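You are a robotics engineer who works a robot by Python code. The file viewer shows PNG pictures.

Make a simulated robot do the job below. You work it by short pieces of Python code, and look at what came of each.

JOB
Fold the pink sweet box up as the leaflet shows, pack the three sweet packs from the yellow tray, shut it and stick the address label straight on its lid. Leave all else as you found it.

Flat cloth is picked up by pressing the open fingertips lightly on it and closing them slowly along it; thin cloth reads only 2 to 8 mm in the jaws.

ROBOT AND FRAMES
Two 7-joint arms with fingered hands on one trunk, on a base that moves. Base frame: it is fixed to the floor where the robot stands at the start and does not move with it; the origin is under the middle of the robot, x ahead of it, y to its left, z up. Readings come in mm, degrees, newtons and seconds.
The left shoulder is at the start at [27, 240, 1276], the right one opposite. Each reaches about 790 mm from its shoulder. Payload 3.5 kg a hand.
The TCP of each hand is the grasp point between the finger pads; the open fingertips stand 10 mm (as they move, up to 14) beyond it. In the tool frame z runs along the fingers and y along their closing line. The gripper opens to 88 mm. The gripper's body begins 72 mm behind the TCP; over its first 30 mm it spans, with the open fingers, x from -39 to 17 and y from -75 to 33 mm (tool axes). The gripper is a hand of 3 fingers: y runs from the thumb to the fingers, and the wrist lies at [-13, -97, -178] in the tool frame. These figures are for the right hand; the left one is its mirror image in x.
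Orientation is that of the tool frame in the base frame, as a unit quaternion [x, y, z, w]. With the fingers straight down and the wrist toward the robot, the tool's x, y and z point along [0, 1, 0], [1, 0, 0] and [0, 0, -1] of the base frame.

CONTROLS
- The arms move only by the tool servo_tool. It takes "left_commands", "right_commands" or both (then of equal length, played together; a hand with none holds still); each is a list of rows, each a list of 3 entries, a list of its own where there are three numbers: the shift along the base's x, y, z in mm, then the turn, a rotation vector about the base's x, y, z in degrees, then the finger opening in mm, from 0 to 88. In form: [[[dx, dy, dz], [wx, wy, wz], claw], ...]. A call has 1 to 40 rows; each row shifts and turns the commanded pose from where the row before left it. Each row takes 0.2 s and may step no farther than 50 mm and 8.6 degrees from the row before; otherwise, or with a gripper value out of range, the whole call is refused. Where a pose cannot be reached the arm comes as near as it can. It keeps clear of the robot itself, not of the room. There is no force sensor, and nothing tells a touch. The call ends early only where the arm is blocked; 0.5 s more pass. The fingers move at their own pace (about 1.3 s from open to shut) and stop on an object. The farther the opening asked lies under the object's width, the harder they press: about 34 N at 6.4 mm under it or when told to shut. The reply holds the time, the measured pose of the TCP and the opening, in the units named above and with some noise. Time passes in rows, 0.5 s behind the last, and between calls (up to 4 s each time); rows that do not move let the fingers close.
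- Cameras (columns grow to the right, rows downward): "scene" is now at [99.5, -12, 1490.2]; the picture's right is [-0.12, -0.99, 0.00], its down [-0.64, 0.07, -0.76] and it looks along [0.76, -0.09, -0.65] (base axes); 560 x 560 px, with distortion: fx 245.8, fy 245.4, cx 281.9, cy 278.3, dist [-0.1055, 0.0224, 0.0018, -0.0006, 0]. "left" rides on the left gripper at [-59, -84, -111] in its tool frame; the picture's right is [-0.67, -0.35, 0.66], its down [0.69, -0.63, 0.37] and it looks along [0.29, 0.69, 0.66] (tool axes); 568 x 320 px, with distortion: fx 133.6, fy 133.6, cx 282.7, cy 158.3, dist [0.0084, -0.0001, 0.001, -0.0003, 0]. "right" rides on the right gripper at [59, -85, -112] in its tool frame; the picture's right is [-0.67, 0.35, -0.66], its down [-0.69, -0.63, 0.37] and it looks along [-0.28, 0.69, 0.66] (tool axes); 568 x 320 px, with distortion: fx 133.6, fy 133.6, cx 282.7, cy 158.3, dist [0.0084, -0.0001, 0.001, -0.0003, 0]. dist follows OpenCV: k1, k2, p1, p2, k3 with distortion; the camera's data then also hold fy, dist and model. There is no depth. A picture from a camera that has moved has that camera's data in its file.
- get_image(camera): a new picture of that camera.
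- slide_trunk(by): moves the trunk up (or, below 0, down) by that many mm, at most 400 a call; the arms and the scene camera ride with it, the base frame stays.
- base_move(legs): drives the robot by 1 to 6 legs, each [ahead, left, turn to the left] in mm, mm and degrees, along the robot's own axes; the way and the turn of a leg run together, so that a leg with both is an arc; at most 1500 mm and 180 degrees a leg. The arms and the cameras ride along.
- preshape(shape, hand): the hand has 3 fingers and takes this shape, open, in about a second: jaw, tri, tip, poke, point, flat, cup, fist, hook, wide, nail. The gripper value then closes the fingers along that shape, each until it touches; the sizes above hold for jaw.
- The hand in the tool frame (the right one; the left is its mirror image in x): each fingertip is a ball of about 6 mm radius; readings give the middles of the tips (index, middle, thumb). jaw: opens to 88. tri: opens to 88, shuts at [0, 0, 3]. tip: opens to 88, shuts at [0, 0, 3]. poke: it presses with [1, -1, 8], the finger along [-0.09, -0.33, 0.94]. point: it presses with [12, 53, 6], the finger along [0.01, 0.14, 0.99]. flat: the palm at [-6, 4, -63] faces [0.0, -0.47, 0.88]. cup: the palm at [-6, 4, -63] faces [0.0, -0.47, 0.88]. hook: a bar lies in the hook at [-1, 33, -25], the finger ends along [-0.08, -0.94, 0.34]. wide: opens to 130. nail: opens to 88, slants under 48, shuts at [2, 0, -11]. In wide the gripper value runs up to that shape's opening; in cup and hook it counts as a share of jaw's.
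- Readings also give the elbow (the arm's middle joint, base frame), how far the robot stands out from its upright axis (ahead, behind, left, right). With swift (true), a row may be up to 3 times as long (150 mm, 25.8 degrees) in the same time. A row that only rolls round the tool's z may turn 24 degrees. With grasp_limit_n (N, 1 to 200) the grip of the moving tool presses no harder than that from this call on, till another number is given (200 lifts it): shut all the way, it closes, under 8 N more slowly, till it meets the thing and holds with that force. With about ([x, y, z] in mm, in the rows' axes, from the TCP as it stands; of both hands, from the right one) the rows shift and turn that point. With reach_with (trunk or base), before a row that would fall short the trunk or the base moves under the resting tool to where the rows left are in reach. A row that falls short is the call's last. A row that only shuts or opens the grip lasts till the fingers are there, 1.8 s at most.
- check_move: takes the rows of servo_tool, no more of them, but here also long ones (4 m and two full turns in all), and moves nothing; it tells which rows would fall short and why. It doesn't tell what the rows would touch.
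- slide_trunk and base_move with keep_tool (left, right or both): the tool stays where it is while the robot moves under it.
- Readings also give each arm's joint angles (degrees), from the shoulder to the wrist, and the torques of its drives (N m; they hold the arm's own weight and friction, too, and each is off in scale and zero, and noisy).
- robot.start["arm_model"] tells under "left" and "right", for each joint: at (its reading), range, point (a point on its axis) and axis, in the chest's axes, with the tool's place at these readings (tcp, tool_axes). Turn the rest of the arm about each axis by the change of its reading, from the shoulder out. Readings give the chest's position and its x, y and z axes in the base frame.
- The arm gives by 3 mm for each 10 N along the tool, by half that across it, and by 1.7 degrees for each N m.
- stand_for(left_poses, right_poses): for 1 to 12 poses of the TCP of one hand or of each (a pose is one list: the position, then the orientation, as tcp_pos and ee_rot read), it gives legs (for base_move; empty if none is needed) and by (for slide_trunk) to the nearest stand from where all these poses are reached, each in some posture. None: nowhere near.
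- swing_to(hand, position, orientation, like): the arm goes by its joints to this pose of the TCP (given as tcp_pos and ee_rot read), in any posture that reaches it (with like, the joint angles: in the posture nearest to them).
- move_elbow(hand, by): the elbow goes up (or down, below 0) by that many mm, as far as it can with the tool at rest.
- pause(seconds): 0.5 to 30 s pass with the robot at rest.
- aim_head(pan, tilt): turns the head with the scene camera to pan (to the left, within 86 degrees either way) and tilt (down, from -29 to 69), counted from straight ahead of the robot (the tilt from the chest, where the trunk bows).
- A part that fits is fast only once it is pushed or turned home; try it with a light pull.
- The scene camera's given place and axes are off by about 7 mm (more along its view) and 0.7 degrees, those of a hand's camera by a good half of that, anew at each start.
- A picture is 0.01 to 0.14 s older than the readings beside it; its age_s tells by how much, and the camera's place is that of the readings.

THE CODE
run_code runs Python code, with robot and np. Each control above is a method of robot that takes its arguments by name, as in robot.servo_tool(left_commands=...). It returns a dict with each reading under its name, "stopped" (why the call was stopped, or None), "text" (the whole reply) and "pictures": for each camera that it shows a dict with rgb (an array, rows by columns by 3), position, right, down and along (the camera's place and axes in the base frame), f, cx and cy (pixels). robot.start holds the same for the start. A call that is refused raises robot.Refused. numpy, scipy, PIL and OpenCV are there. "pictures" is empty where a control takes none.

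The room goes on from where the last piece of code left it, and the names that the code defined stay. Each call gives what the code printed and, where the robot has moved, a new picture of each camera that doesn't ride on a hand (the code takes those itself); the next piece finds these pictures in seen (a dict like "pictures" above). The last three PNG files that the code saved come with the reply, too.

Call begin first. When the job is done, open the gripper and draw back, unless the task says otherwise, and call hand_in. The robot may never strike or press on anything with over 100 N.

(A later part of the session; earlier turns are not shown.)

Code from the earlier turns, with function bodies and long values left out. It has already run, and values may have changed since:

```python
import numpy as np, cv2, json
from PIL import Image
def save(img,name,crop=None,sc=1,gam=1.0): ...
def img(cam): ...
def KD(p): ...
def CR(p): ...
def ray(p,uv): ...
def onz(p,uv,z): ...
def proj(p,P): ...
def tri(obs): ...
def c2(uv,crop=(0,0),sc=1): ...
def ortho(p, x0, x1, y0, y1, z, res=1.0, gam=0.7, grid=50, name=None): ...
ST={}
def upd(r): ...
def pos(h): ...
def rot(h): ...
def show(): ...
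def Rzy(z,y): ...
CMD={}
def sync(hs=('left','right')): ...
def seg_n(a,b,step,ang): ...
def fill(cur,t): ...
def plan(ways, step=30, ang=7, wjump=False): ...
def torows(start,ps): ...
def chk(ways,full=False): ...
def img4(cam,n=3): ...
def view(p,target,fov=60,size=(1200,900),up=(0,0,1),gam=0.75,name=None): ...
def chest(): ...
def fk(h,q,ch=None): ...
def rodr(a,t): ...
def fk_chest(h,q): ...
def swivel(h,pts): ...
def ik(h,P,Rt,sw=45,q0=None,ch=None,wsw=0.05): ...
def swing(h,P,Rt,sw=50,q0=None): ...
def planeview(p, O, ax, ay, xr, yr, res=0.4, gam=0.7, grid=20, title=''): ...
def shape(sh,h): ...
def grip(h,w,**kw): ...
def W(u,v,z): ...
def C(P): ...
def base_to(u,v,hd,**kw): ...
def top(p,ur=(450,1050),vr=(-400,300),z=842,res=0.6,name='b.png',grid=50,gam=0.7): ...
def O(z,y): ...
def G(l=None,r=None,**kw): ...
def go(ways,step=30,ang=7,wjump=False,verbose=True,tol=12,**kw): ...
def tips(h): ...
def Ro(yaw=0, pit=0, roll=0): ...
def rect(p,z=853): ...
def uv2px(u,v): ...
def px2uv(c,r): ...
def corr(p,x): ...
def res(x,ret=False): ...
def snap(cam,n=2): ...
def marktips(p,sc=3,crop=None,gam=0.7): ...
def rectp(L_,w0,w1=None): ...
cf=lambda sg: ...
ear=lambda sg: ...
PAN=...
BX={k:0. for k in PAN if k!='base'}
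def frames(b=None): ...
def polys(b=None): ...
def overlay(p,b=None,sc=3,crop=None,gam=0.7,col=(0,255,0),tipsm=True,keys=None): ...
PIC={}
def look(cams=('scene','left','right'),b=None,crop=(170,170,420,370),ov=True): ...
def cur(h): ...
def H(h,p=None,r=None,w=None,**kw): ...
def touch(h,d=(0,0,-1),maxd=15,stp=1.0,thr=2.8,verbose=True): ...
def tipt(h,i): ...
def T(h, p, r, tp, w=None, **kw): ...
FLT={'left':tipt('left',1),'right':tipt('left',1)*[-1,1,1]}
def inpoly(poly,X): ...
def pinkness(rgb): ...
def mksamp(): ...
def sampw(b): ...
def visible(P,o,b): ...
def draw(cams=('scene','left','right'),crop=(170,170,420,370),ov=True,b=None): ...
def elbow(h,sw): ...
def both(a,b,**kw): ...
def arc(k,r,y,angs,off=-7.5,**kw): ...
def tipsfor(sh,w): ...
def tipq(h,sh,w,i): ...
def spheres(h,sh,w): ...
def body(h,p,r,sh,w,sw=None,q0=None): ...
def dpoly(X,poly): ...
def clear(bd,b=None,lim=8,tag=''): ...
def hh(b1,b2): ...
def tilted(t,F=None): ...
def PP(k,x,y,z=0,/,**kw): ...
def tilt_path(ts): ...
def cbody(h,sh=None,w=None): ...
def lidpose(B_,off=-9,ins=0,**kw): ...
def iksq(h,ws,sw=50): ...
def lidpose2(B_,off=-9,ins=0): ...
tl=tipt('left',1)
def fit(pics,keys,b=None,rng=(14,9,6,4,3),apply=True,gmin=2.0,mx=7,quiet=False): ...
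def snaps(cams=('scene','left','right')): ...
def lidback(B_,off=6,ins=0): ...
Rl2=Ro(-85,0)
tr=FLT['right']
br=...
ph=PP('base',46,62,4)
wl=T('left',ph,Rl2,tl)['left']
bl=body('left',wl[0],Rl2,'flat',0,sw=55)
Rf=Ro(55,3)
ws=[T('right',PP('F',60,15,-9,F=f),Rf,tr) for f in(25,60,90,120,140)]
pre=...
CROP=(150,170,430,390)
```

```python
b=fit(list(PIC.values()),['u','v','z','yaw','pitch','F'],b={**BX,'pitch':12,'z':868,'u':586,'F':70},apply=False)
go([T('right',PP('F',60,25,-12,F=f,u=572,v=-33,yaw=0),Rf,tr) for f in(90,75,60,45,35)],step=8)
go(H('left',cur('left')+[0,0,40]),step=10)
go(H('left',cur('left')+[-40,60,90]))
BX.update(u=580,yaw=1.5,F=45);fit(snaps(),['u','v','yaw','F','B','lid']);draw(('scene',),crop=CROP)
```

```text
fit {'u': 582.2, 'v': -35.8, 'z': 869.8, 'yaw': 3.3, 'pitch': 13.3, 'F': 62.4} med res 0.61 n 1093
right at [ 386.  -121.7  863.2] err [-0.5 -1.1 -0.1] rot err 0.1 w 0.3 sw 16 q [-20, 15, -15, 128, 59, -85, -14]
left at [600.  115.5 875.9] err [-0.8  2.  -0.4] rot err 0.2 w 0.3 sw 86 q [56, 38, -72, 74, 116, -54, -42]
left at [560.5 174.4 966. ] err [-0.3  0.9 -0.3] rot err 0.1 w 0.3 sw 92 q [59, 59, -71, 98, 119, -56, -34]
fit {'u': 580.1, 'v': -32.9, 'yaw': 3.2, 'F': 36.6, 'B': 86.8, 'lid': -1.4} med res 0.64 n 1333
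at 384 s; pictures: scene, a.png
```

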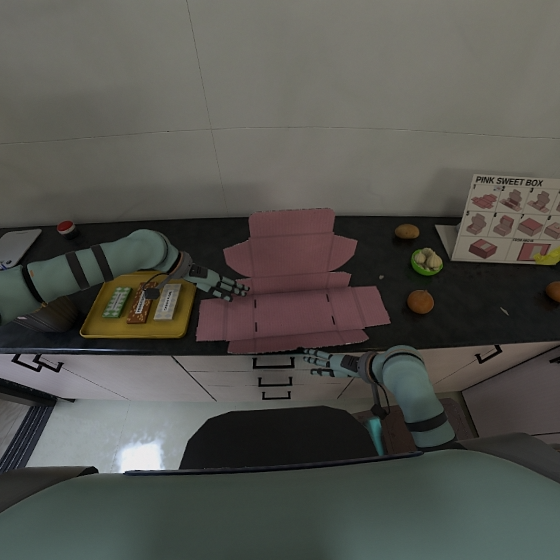

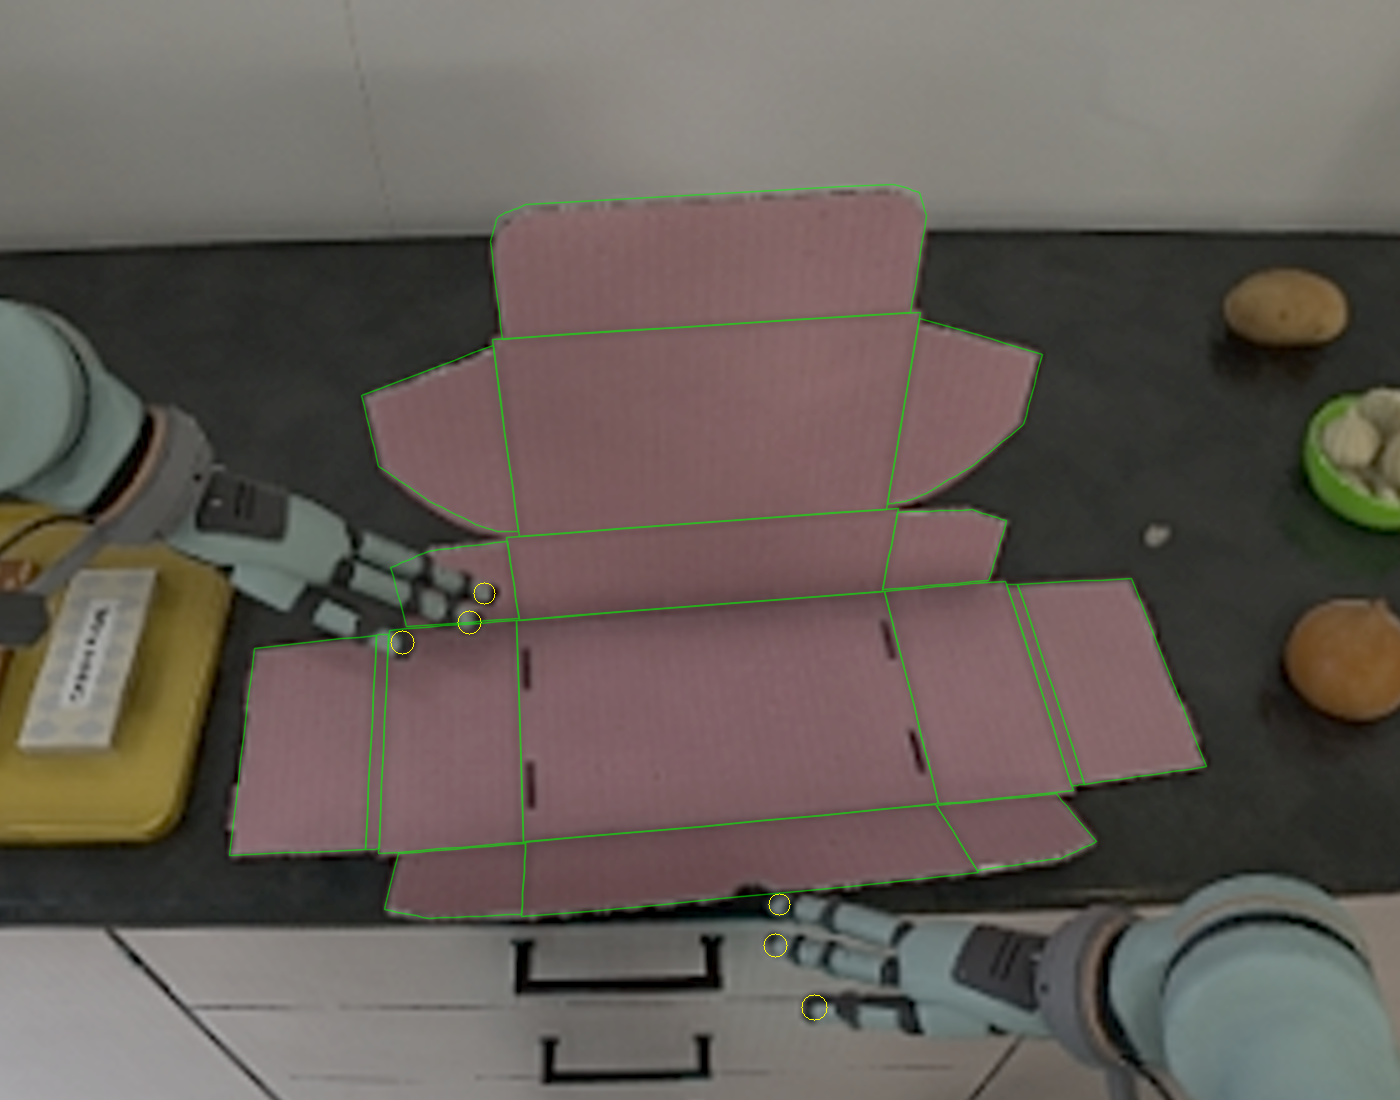

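```python
shape('jaw','left');grip('left',50)
def BR(yaw=0,pit=0,roll=0): return Ro(yaw+BX['yaw'],pit,roll)
Rb=BR(-84,0);ph=PP('base',11,10,9.5)
bl=body('left',W(*ph),Rb,'jaw',50,sw=55)
for F_ in(90,120,140): clear(bl,{**BX,'F':F_},22,'L%d'%F_)
go([H('left',ph+[-10,0,70],Rb),H('left',ph+[0,0,3],Rb)],step=20)
touch('left',thr=6.5,maxd=14,stp=1.5)
Rf=BR(48,3)
go([T('right',PP('F',60,10,-15,F=35),Rf,tr)]+[T('right',PP('F',60,10,-9,F=f),Rf,tr) for f in np.arange(40,101,7.5)],step=10)
BX['F']=98;fit(snaps(),['u','v','yaw','F']);draw(('scene','left'),crop=CROP)
```

```text
L90 midtip-base:1 idxtip-base:1 thumbtip-base:2 midtip-table:4 idxtip-table:4 thumbtip-table:5 thumb-base:18 mid-base:19
L120 midtip-base:1 idxtip-base:1 thumbtip-base:2 midtip-table:4 idxtip-table:4 thumbtip-table:5 thumb-base:18 mid-base:19
L140 midtip-base:1 idxtip-base:1 thumbtip-base:2 midtip-table:4 idxtip-table:4 thumbtip-table:5 thumb-F:9 idx-F:16
left at [590.9 -21.3 865.1] err [ 0.4  1.  -0.9] rot err 0.1 w 50.3 sw 82 q [62, 21, -78, 66, 101, -45, -24]
left touch [(-0.2, 860.5, 14.3), (0.1, 859.3, 12.8), (1.5, 859.1, 12.4), (2.9, 859.0, 11.2), (4.3, 859.5, 8.7), (5.2, 859.4, 7.5), (6.5, 859.2, 6.1), (7.8, 859.0, 4.3)] 
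 tips [[591.4, -55.0, 859.0], [605.6, -52.1, 859.4], [585.9, 8.7, 859.7]] cmd [590.6 -22.3 854. ]
right at [ 448.8 -108.   899.7] err [-0.1 -2.1  0.3] rot err 0.3 w 0.3 sw 16 q [-6, 15, -15, 125, 60, -93, 0]
fit {'u': 581.7, 'v': -35.1, 'yaw': 3.9, 'F': 95.3} med res 0.62 n 844
at 398 s; pictures: scene, a.png, b.png
```

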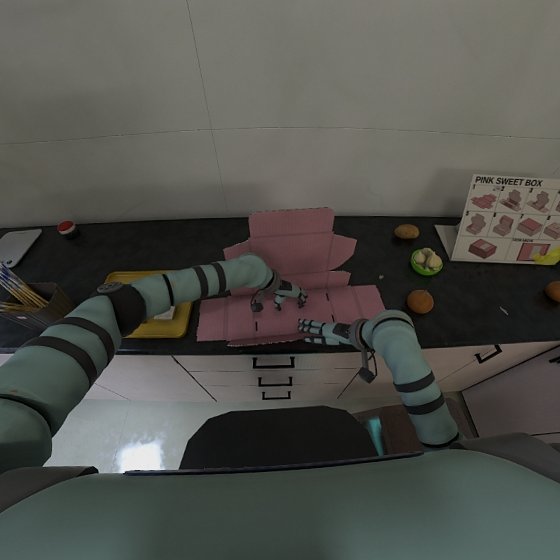

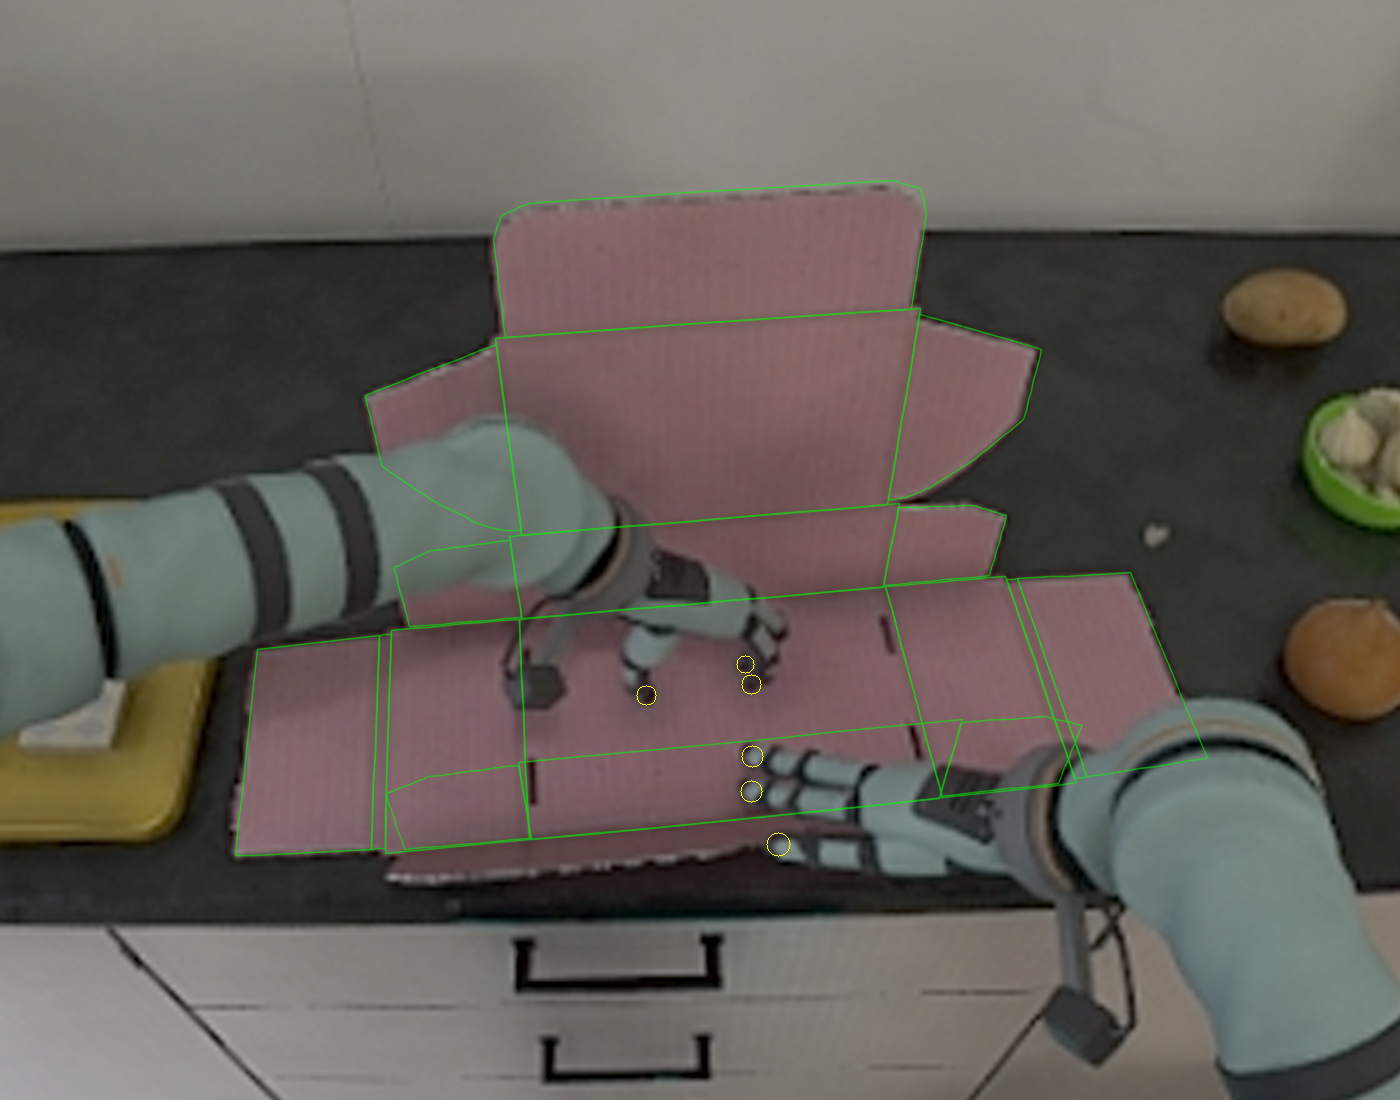

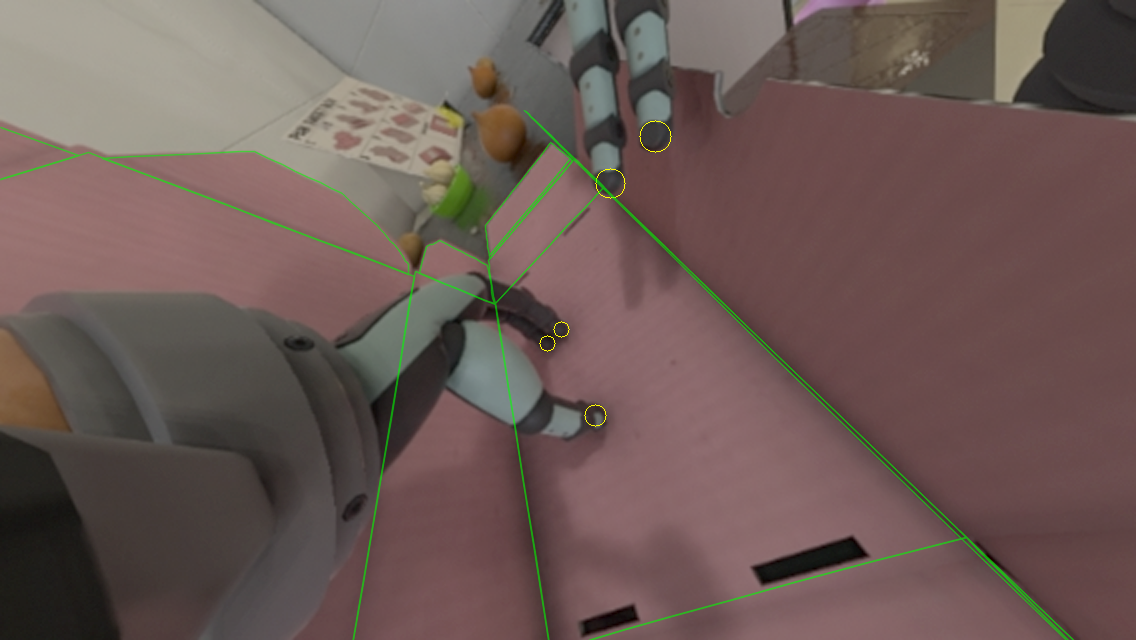

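```python
go([H('right',cur('right')+[-15,-15,45]),H('right',cur('right')+[-50,-150,60])])
BX['F']=52;fit(snaps(),['u','v','yaw','F'])
shape('jaw','right');grip('right',4);print(ST['right_fingertips'])
Rf=BR(45,30);tr=np.array([-1,0,3.])
ws=[T('right',PP('F',50,30,-11,F=f),Rf,tr) for f in(50,70,90,120,140)]
for w,f in zip(ws,(50,70,90,120,140)):
    br=body('right',w['right'][0],Rf,'jaw',4,sw=40);clear(br,{**BX,'F':f},12,'R%d'%f)
print(hh(cbody('left'),br))
pre=[T('right',[420,-200,930],Rf,tr),T('right',PP('F',50,30,-11,F=50)+[-45,-20,0],Rf,tr)]
chk(pre+ws)
```

```text
right at [ 399.1 -256.4  959.1] err [ 0.2 -0.5 -0.3] rot err 0.3 w 0.3 sw 43 q [-18, 32, 12, 135, 93, -98, -5]
fit {'u': 580.6, 'v': -35.0, 'yaw': 3.7, 'F': 52.3} med res 0.55 n 1209
[[5.5, 7.5, 3.5], [-9.1, 8.9, 2.7], [-0.4, -7.5, 3.1]]
R50 idxtip-F:-6 midtip-F:-6 idx-F:-2 thumbtip-F:9 thumb-F:9 mid-F:11
R70 idx-F:-8 midtip-F:-6 idxtip-F:-4 mid-F:6 thumbtip-F:9
R90 midtip-F:-6 mid-F:-2 idx-F:-0 idxtip-F:1 thumbtip-F:8
R120 midtip-F:-5 mid-F:1 idxtip-F:4 thumbtip-F:6
R140 midtip-F:-2 thumbtip-F:3 idxtip-F:5 mid-F:10
palm-mid 15
every row is in reach
right fingertips at the last pose, as now bent (base frame): [[524.0, -139.0, 899.0], [533.0, -150.0, 899.0], [517.0, -152.0, 891.0]]
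at 405 s; pictures: scene
```

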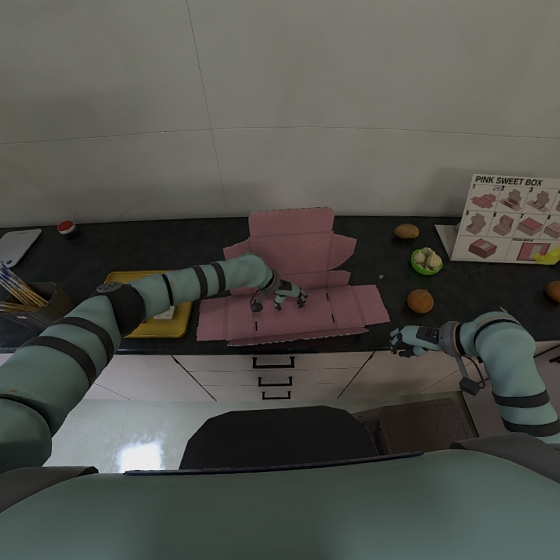

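```python
def contact(h,k,x,y,Rt,sh,w,tp,side=-1,gap=0,b=None,ks=None,**kw):
    # hand pose with tool point tp over panel point (x,y), moved along the panel's normal till the hand just touches
    F=frames({**(b or BX),**kw});M,t=F[k];P,rad,nm=spheres(h,sh,w);Pr=C(Rt.apply(P-tp));o=t+M@np.array([x,y,0]);n=M[:,2]*side
    off=60.
    for it in range(200):
        d=min((dpoly((o+n*off+Pr-F[kk][1])@F[kk][0],PAN[kk][3])-rad).min() for kk in (ks or [k]))
        if d<0.15 or off<-10: break
        off-=max(d*0.9,0.1)
    return T(h,o+n*(off+gap),Rt,tp,w)
Rf=BR(42,36)
def fw(f,gap=0): return contact('right','F',48,45,Rf,'jaw',4,tr,gap=gap,F=f)
for f in(52,90,140): w=fw(f)['right'];br=body('right',w[0],Rf,'jaw',4,sw=40);clear(br,{**BX,'F':f},12,'R%d'%f)
print(hh(cbody('left'),br))
pre=[T('right',[420,-200,920],Rf,tr),fw(52,25)]
chk(pre+[fw(f) for f in(52,90,140)])
go(pre,step=20)
go([fw(f) for f in np.arange(52,126,6)],step=10)
BX['F']=122;fit(snaps(),['u','v','yaw','F']);draw(('scene','left'),crop=CROP)
```

```text
R52 mid-F:0 midtip-table:10
R90 mid-F:0 midtip-F:3
R140 midtip-F:0 thumbtip-F:4 idxtip-F:6
idx-mid 27
every row is in reach
right fingertips at the last pose, as now bent (base frame): [[521.0, -154.0, 898.0], [529.0, -165.0, 899.0], [514.0, -166.0, 889.0]]
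right at [419.6 -91.9 848.6] err [ 0.2 -0.9  0.2] rot err 0.6 w 2.8 sw 15 q [-27, 12, -13, 111, 90, -41, -71]
right at [518.6 -86.2 903.6] err [-2.8 -1.8 -0.3] rot err 0.5 w 3.0 sw 15 q [-9, 12, -10, 110, 76, -47, -44]
fit {'u': 581.0, 'v': -34.8, 'yaw': 4.0, 'F': 119.9} med res 0.59 n 816
at 412 s; pictures: scene, a.png, b.png
```

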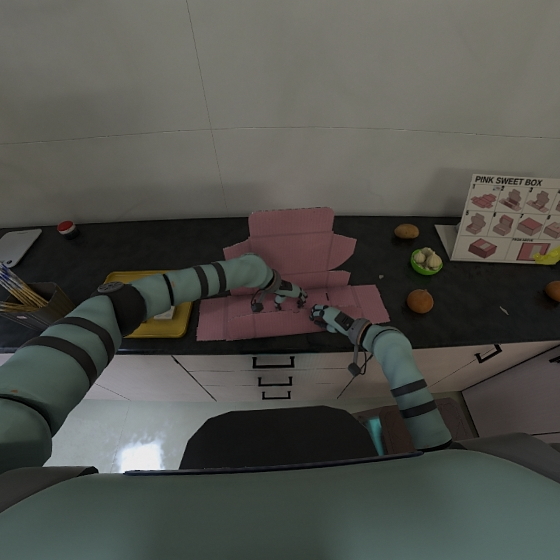

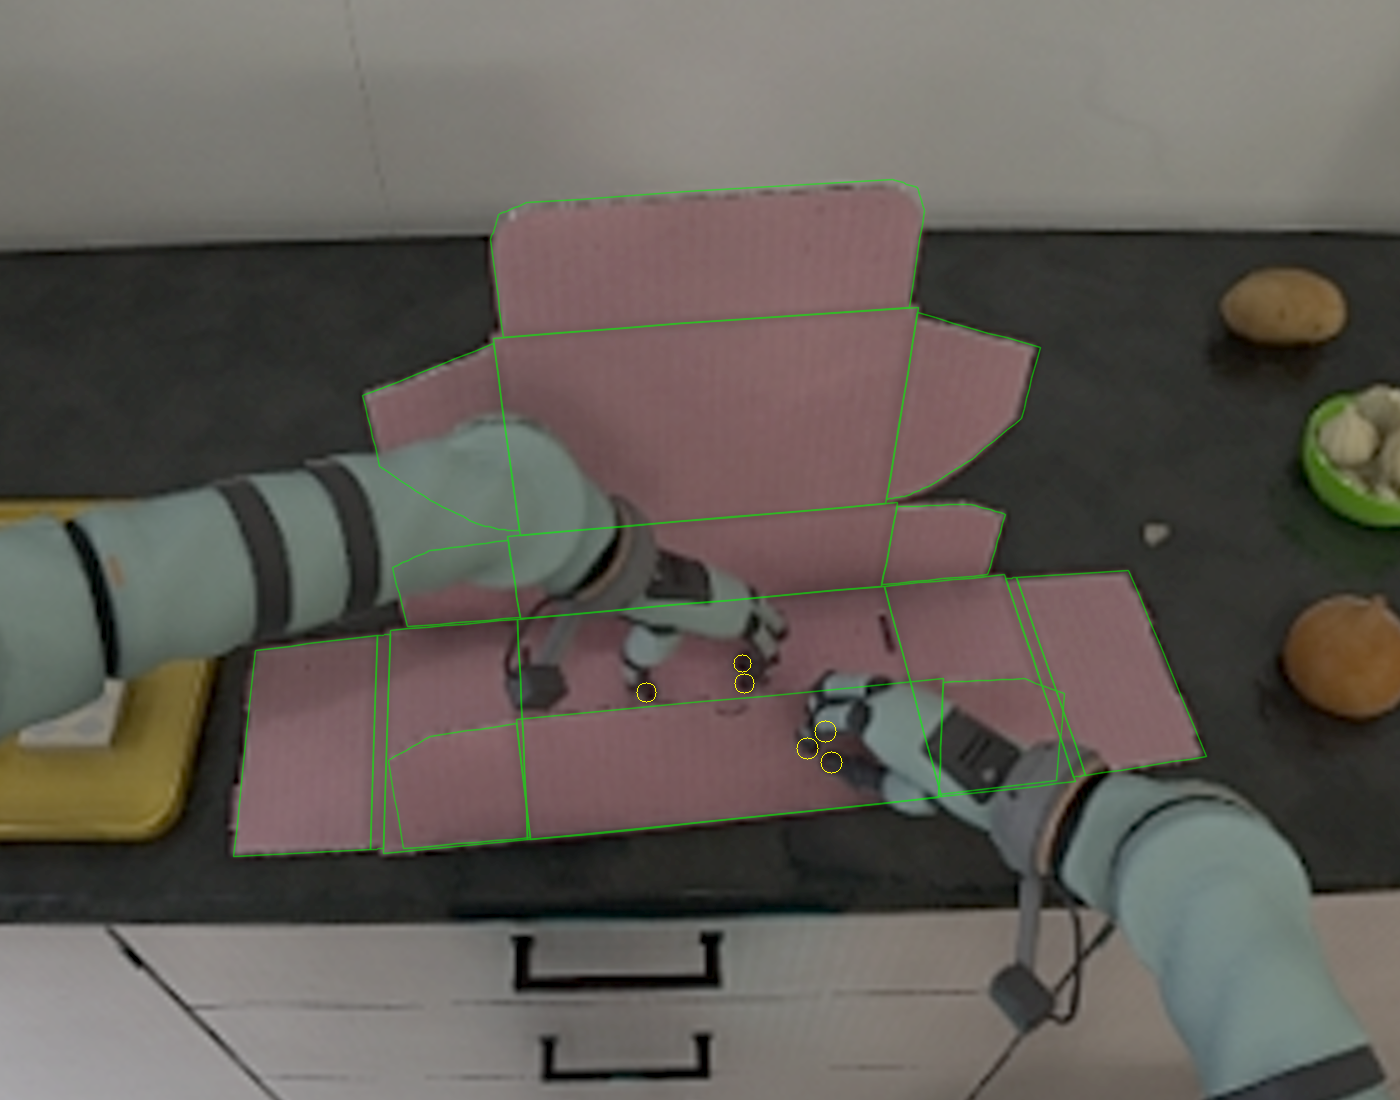

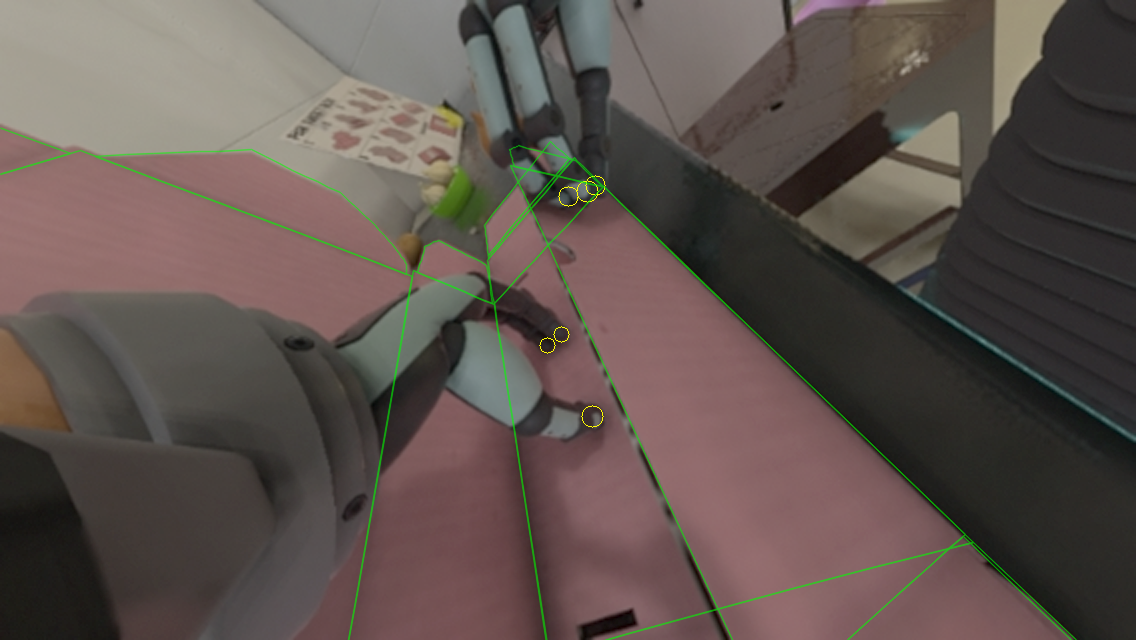

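```python
go([fw(f) for f in(130,136,141)],step=8)
BX['F']=137;fit(snaps(),['u','v','yaw','F'])
go([fw(f) for f in np.arange(130,69,-10)],step=15)
BX['F']=88;fit(snaps(),['u','v','yaw','F']);draw(('scene','left'),crop=CROP)
```

```text
right at [535.6 -85.2 897.3] err [-1.7 -1.8  2.1] rot err 0.6 w 3.0 sw 17 q [-6, 13, -11, 106, 77, -45, -46]
fit {'u': 581.0, 'v': -34.3, 'yaw': 3.9, 'F': 135.7} med res 0.58 n 804
right at [455.5 -90.3 889.2] err [-1.4 -1.9  0.6] rot err 0.6 w 2.6 sw 19 q [-20, 15, -14, 116, 79, -41, -52]
fit {'u': 581.5, 'v': -35.3, 'yaw': 4.1, 'F': 91.3} med res 0.57 n 983
at 415 s; pictures: scene, a.png, b.png
```

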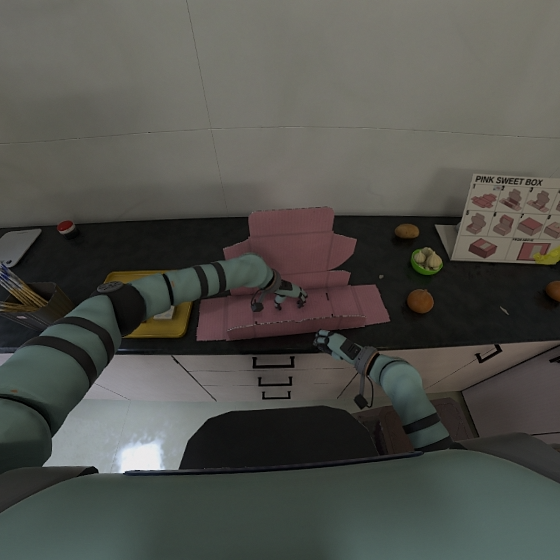

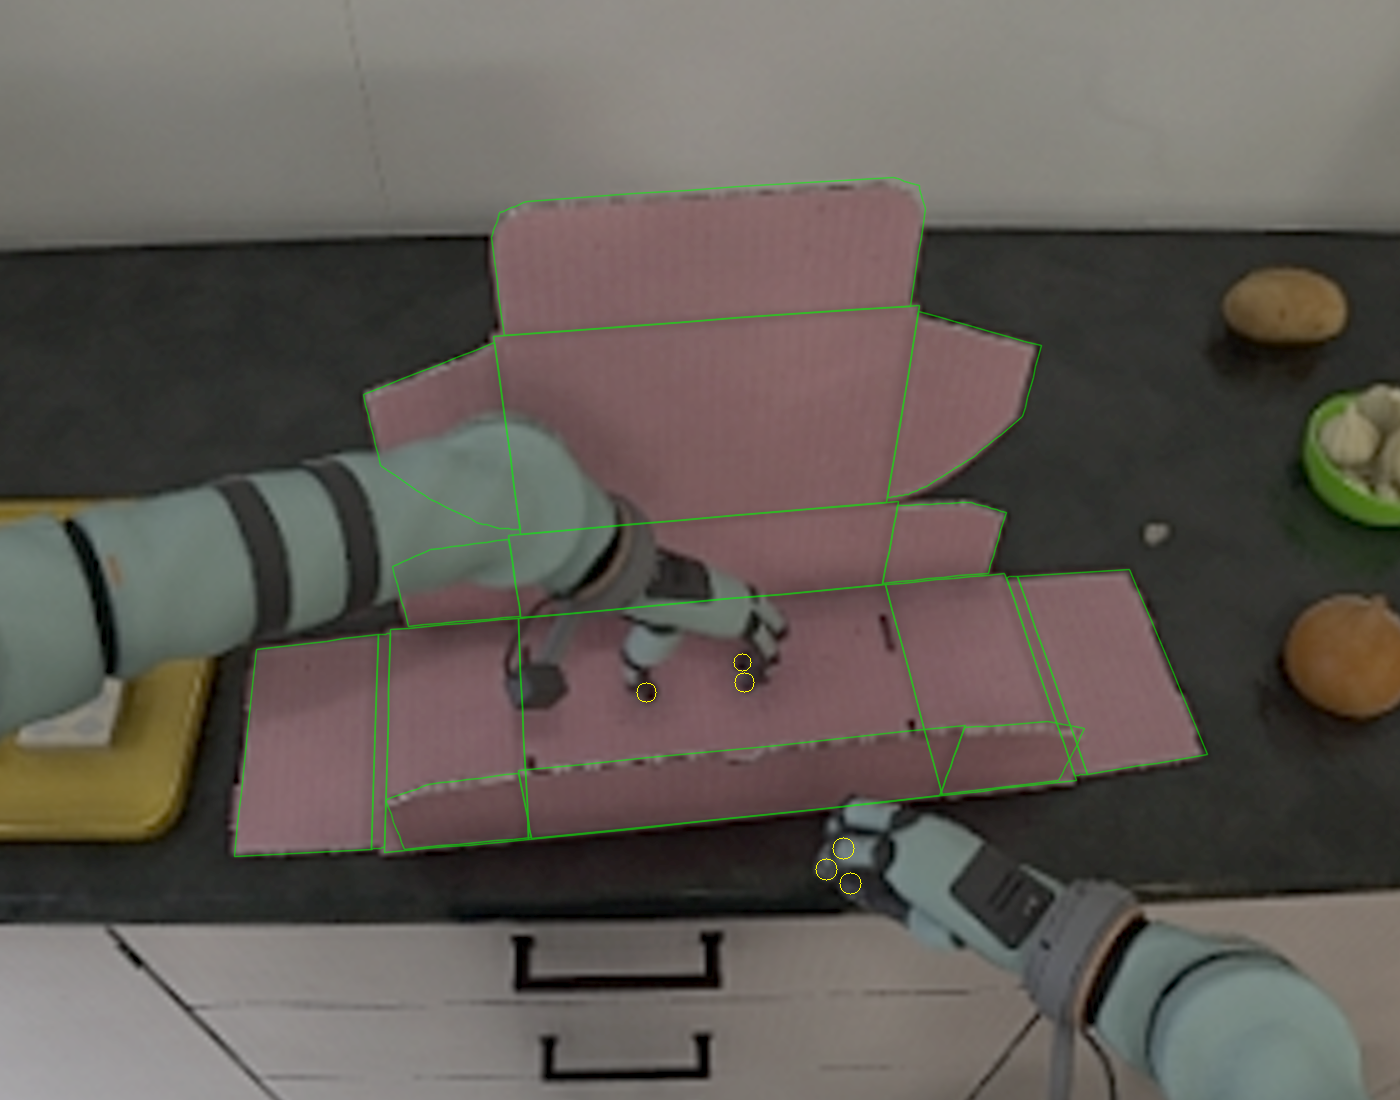

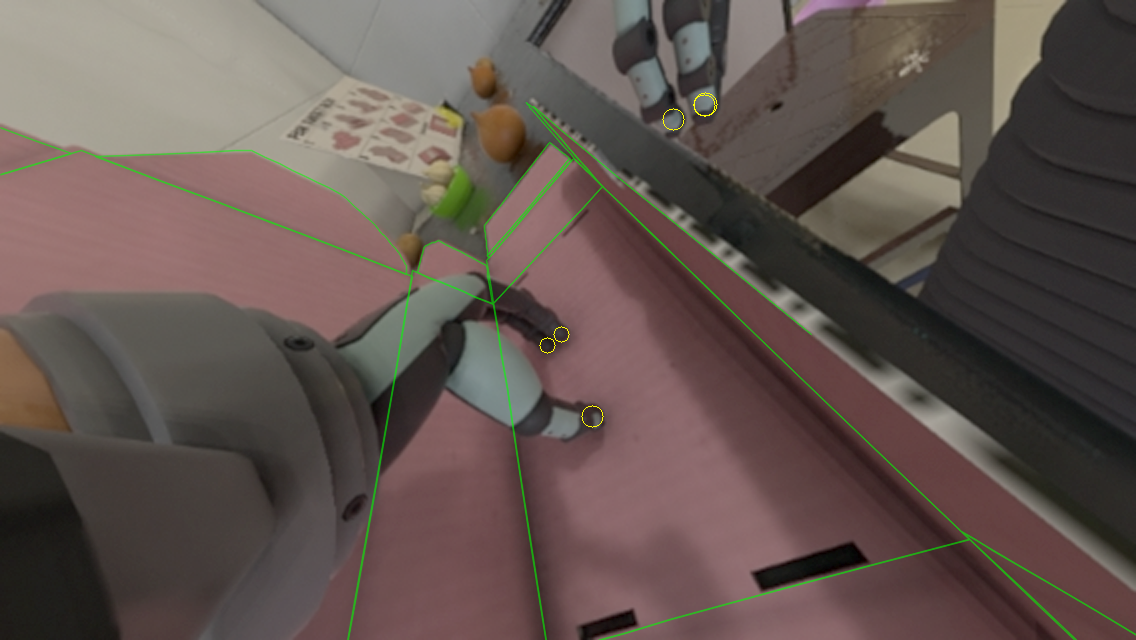

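```python
UPS={'FL':1,'FR':-1,'BL':-1,'BR':1}
def flap(h,k,ang,yaw,pit=30,gap=0,r=48,z=24):
    return contact(h,k,r,UPS[k]*z,BR(yaw,pit),'jaw',4,np.array([-1 if h=='right' else 1,0,3.]),gap=gap,**{k:ang})
def fr(a,gap=0): return flap('right','FR',a,np.interp(a,[0,135],[45,100]),gap=gap)
def review(h,ws,bs,sh='jaw',w=None,sw=45,lim=14,other=None):
    q=np.array(ST[h+'_joint angles'])
    for wv,b in zip(ws,bs):
        t=wv[h];o=ik(h,t[0],t[1],sw,q0=q);q=o[2];ww=w if w is not None else (t[2] if t[2] is not None else CMD[h][2])
        bd=body(h,t[0],t[1],sh,ww,sw=sw,q0=q)
        dd={n:np.linalg.norm(bd[0]-c,axis=1).__sub__(bd[1]+r_).min() for n,(c,r_) in OBST.items()}
        n=min(dd,key=dd.get)
        clear(bd,{**BX,**b},lim,'%s e%.0f q%s %s %s:%.0f |'%({k:round(v) for k,v in b.items()},o[0],q.round().astype(int).tolist(),hh(bd,other) if other else '',n,dd[n]))
p=PIC['scene']
for nm,uv,z in(('onion',(420.5,302),882),('garlic',(427,260),885),('potato',(407,231.5),875),('clove',(381,276.5),855),('tray fr',(183,337),865),('tray br',(199,269),865),('tray fl',(80,337),865)):
    print(nm,C(onz(p,[uv],z))[0])
```

```text
onion [ 573.9 -415.9  882. ]
garlic [ 739.3 -506.2  885. ]
potato [ 898.5 -497.1  875. ]
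clove [ 696.8 -336.3  855. ]
tray fr [499.5 274.9 865. ]
tray br [745.9 271.3 865. ]
tray fl [503.5 584.2 865. ]
at 415 s; pictures: none, as the robot has not moved
```

```python
OBST={'onion':(np.array([574,-416,884.]),45),'garlic':(np.array([739,-506,880.]),70),'potato':(np.array([898,-497,870.]),55),'sticks':(np.array([570,720,960.]),130)}
for uu in(500,580,660,740):
    for vv in(285,360,440,520): OBST['tray%d_%d'%(uu,vv)]=(np.array([uu,vv,825.]),55)
A=(0,30,60,90,115,138)
review('right',[fr(a) for a in A],[{'FR':a} for a in A],other=cbody('left'))
```

```text
{'FR': 0} e0 q[-13, 30, -4, 106, 101, -52, -54] mid-idx 145 onion:123 | mid-FR:0 midtip-FR:3
{'FR': 30} e0 q[-2, 32, -4, 93, 115, -68, -59] mid-idx 135 onion:76 | mid-FR:0 midtip-FR:4 idx-FR:13
{'FR': 60} e0 q[10, 34, -8, 80, 125, -81, -63] mid-idx 115 onion:36 | mid-FR:0 midtip-FR:4 idx-FR:9 idxtip-FR:11
{'FR': 90} e0 q[21, 32, -14, 67, 132, -92, -66] mid-mid 86 onion:28 | mid-FR:0 midtip-FR:4 idx-FR:4 idxtip-FR:6 thumbtip-R:14
{'FR': 115} e0 q[29, 30, -19, 58, 136, -102, -67] mid-idx 60 onion:47 | mid-FR:0 idx-FR:0 idxtip-FR:2 midtip-FR:4 thumbtip-R:14
{'FR': 138} e0 q[34, 27, -22, 53, 139, -109, -68] mid-idx 43 onion:69 | idx-FR:0 idxtip-FR:2 mid-FR:4 midtip-FR:8 thumbtip-base:14
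at 415 s; pictures: none, as the robot has not moved
```

```python
def fr(a,gap=0): return flap('right','FR',a,np.interp(a,[0,60,135],[25,62,105]),pit=35,gap=gap,z=22)
review('right',[fr(a) for a in A],[{'FR':a} for a in A],other=cbody('left'))
go([fr(0,25),fr(0,3)],step=15)
go([fr(a) for a in np.arange(0,71,7)],step=10)
BX['FR']=65;fit(snaps(),['u','v','yaw','F','FR']);draw(crop=CROP)
```

```text
{'FR': 0} e0 q[-20, 29, -10, 111, 78, -22, -47] idx-idx 149 onion:155 | mid-FR:0 midtip-FR:3 idx-FR:13 idxtip-FR:13
{'FR': 30} e0 q[-9, 30, -5, 98, 110, -49, -64] mid-idx 138 onion:98 | mid-FR:0 midtip-FR:3 idx-FR:10 idxtip-FR:10 thumbtip-R:12
{'FR': 60} e0 q[6, 32, -7, 82, 126, -71, -68] mid-idx 115 onion:38 | mid-FR:0 midtip-FR:3 idx-FR:7 idxtip-FR:8 thumbtip-R:12
{'FR': 90} e0 q[20, 32, -14, 65, 136, -91, -70] mid-mid 86 onion:12 | mid-FR:0 midtip-FR:3 idx-FR:3 idxtip-FR:4 thumbtip-R:11
{'FR': 115} e0 q[31, 28, -19, 50, 143, -107, -71] mid-idx 61 onion:31 | mid-FR:0 idx-FR:0 idxtip-FR:1 midtip-FR:3 thumbtip-R:11 thumbtip-base:11
{'FR': 138} e0 q[39, 24, -24, 39, 148, -120, -71] mid-idx 44 onion:62 | idx-FR:0 idxtip-FR:1 mid-FR:3 midtip-FR:6 thumbtip-base:11
right at [ 488.8 -207.1  877.6] err [-0.3 -1.5 -1. ] rot err 0.4 w 2.6 sw 32 q [-22, 18, -2, 112, 83, -34, -53]
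right at [ 554.1 -192.4  876.8] err [ 0.3 -0.4 -0.3] rot err 0.5 w 2.1 sw 46 q [10, 33, -10, 78, 130, -76, -69]
fit {'u': 579.9, 'v': -35.7, 'yaw': 4.1, 'F': 95.7, 'FR': 61.0} med res 0.57 n 1005
at 421 s; pictures: scene, a.png, b.png, c.png
```

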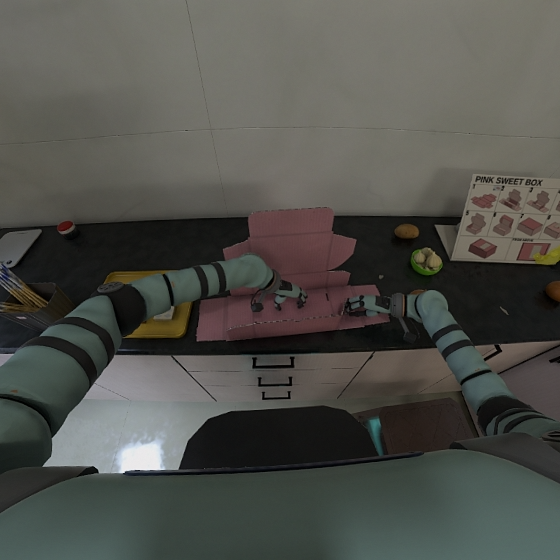

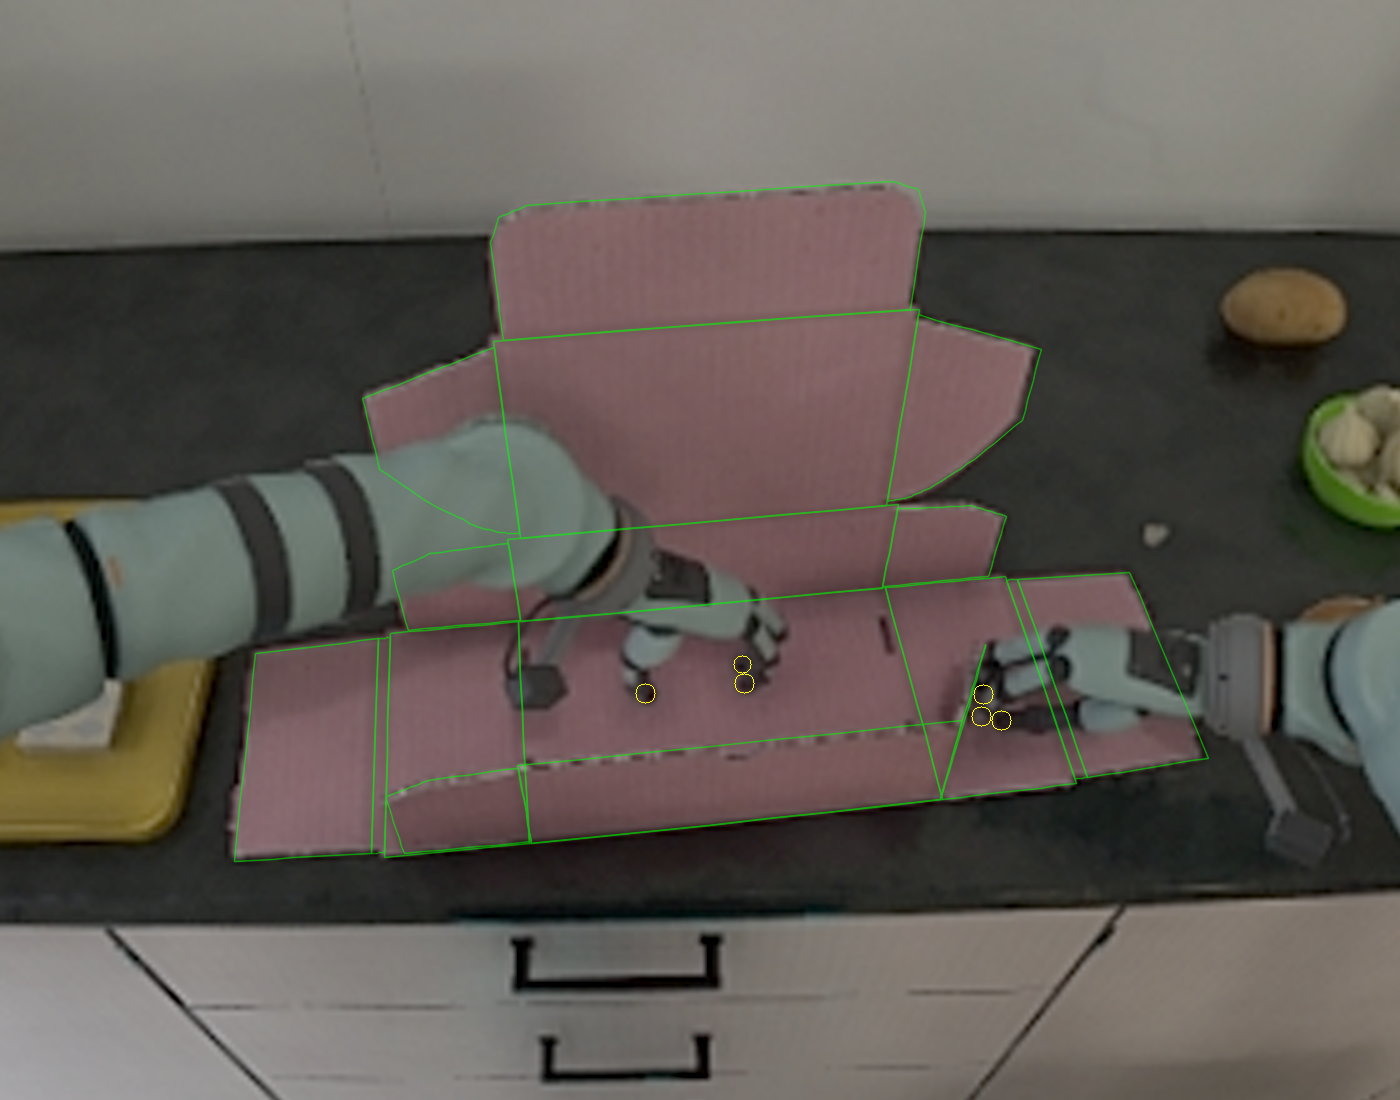

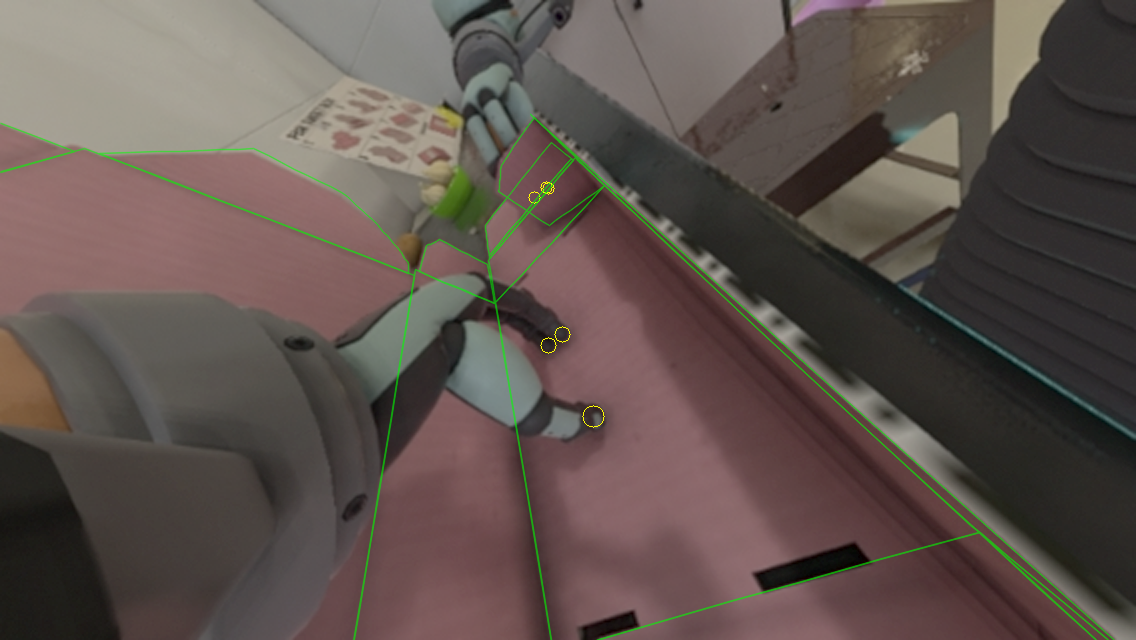

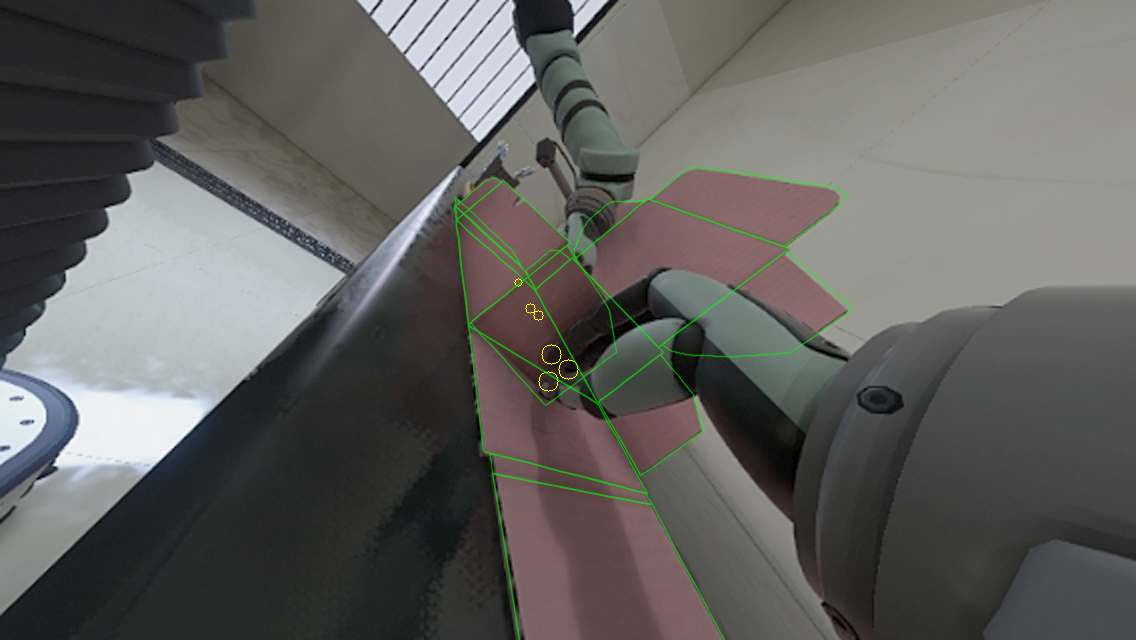

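```python
BX['F']=91
def fr(a,gap=0): return flap('right','FR',a,np.interp(a,[0,60,135],[25,62,105]),pit=np.interp(a,[70,85],[35,28]),gap=gap,z=22)
go([fr(a) for a in np.arange(77,141,7)],step=10)
b=fit(snaps(),['u','v','yaw','F','FR'],b={**BX,'FR':132,'F':88},apply=False);draw(('scene','left'),crop=CROP,b=b)
go([fr(a) for a in np.arange(130,59,-10)],step=15)
BX['FR']=88;fit(snaps(),['u','v','yaw','F','FR']);Image.fromarray(overlay(PIC['scene'],None,5,CROP)).save('c.png')
```

```text
right at [ 561.  -134.1  876.2] err [ 1.1 -1.7 -1.1] rot err 0.2 w 2.8 sw 49 q [36, 28, -27, 52, 141, -110, -69]
fit {'u': 581.6, 'v': -35.5, 'yaw': 4.1, 'F': 88.0, 'FR': 131.6} med res 0.64 n 872
right at [ 544.6 -200.5  877.5] err [-0.7 -1.3  0.1] rot err 0.3 w 3.1 sw 46 q [5, 33, -8, 83, 126, -71, -68]
fit {'u': 580.5, 'v': -34.4, 'yaw': 4.0, 'F': 87.4, 'FR': 89.2} med res 0.62 n 1026
at 426 s; pictures: scene, a.png, b.png, c.png
```

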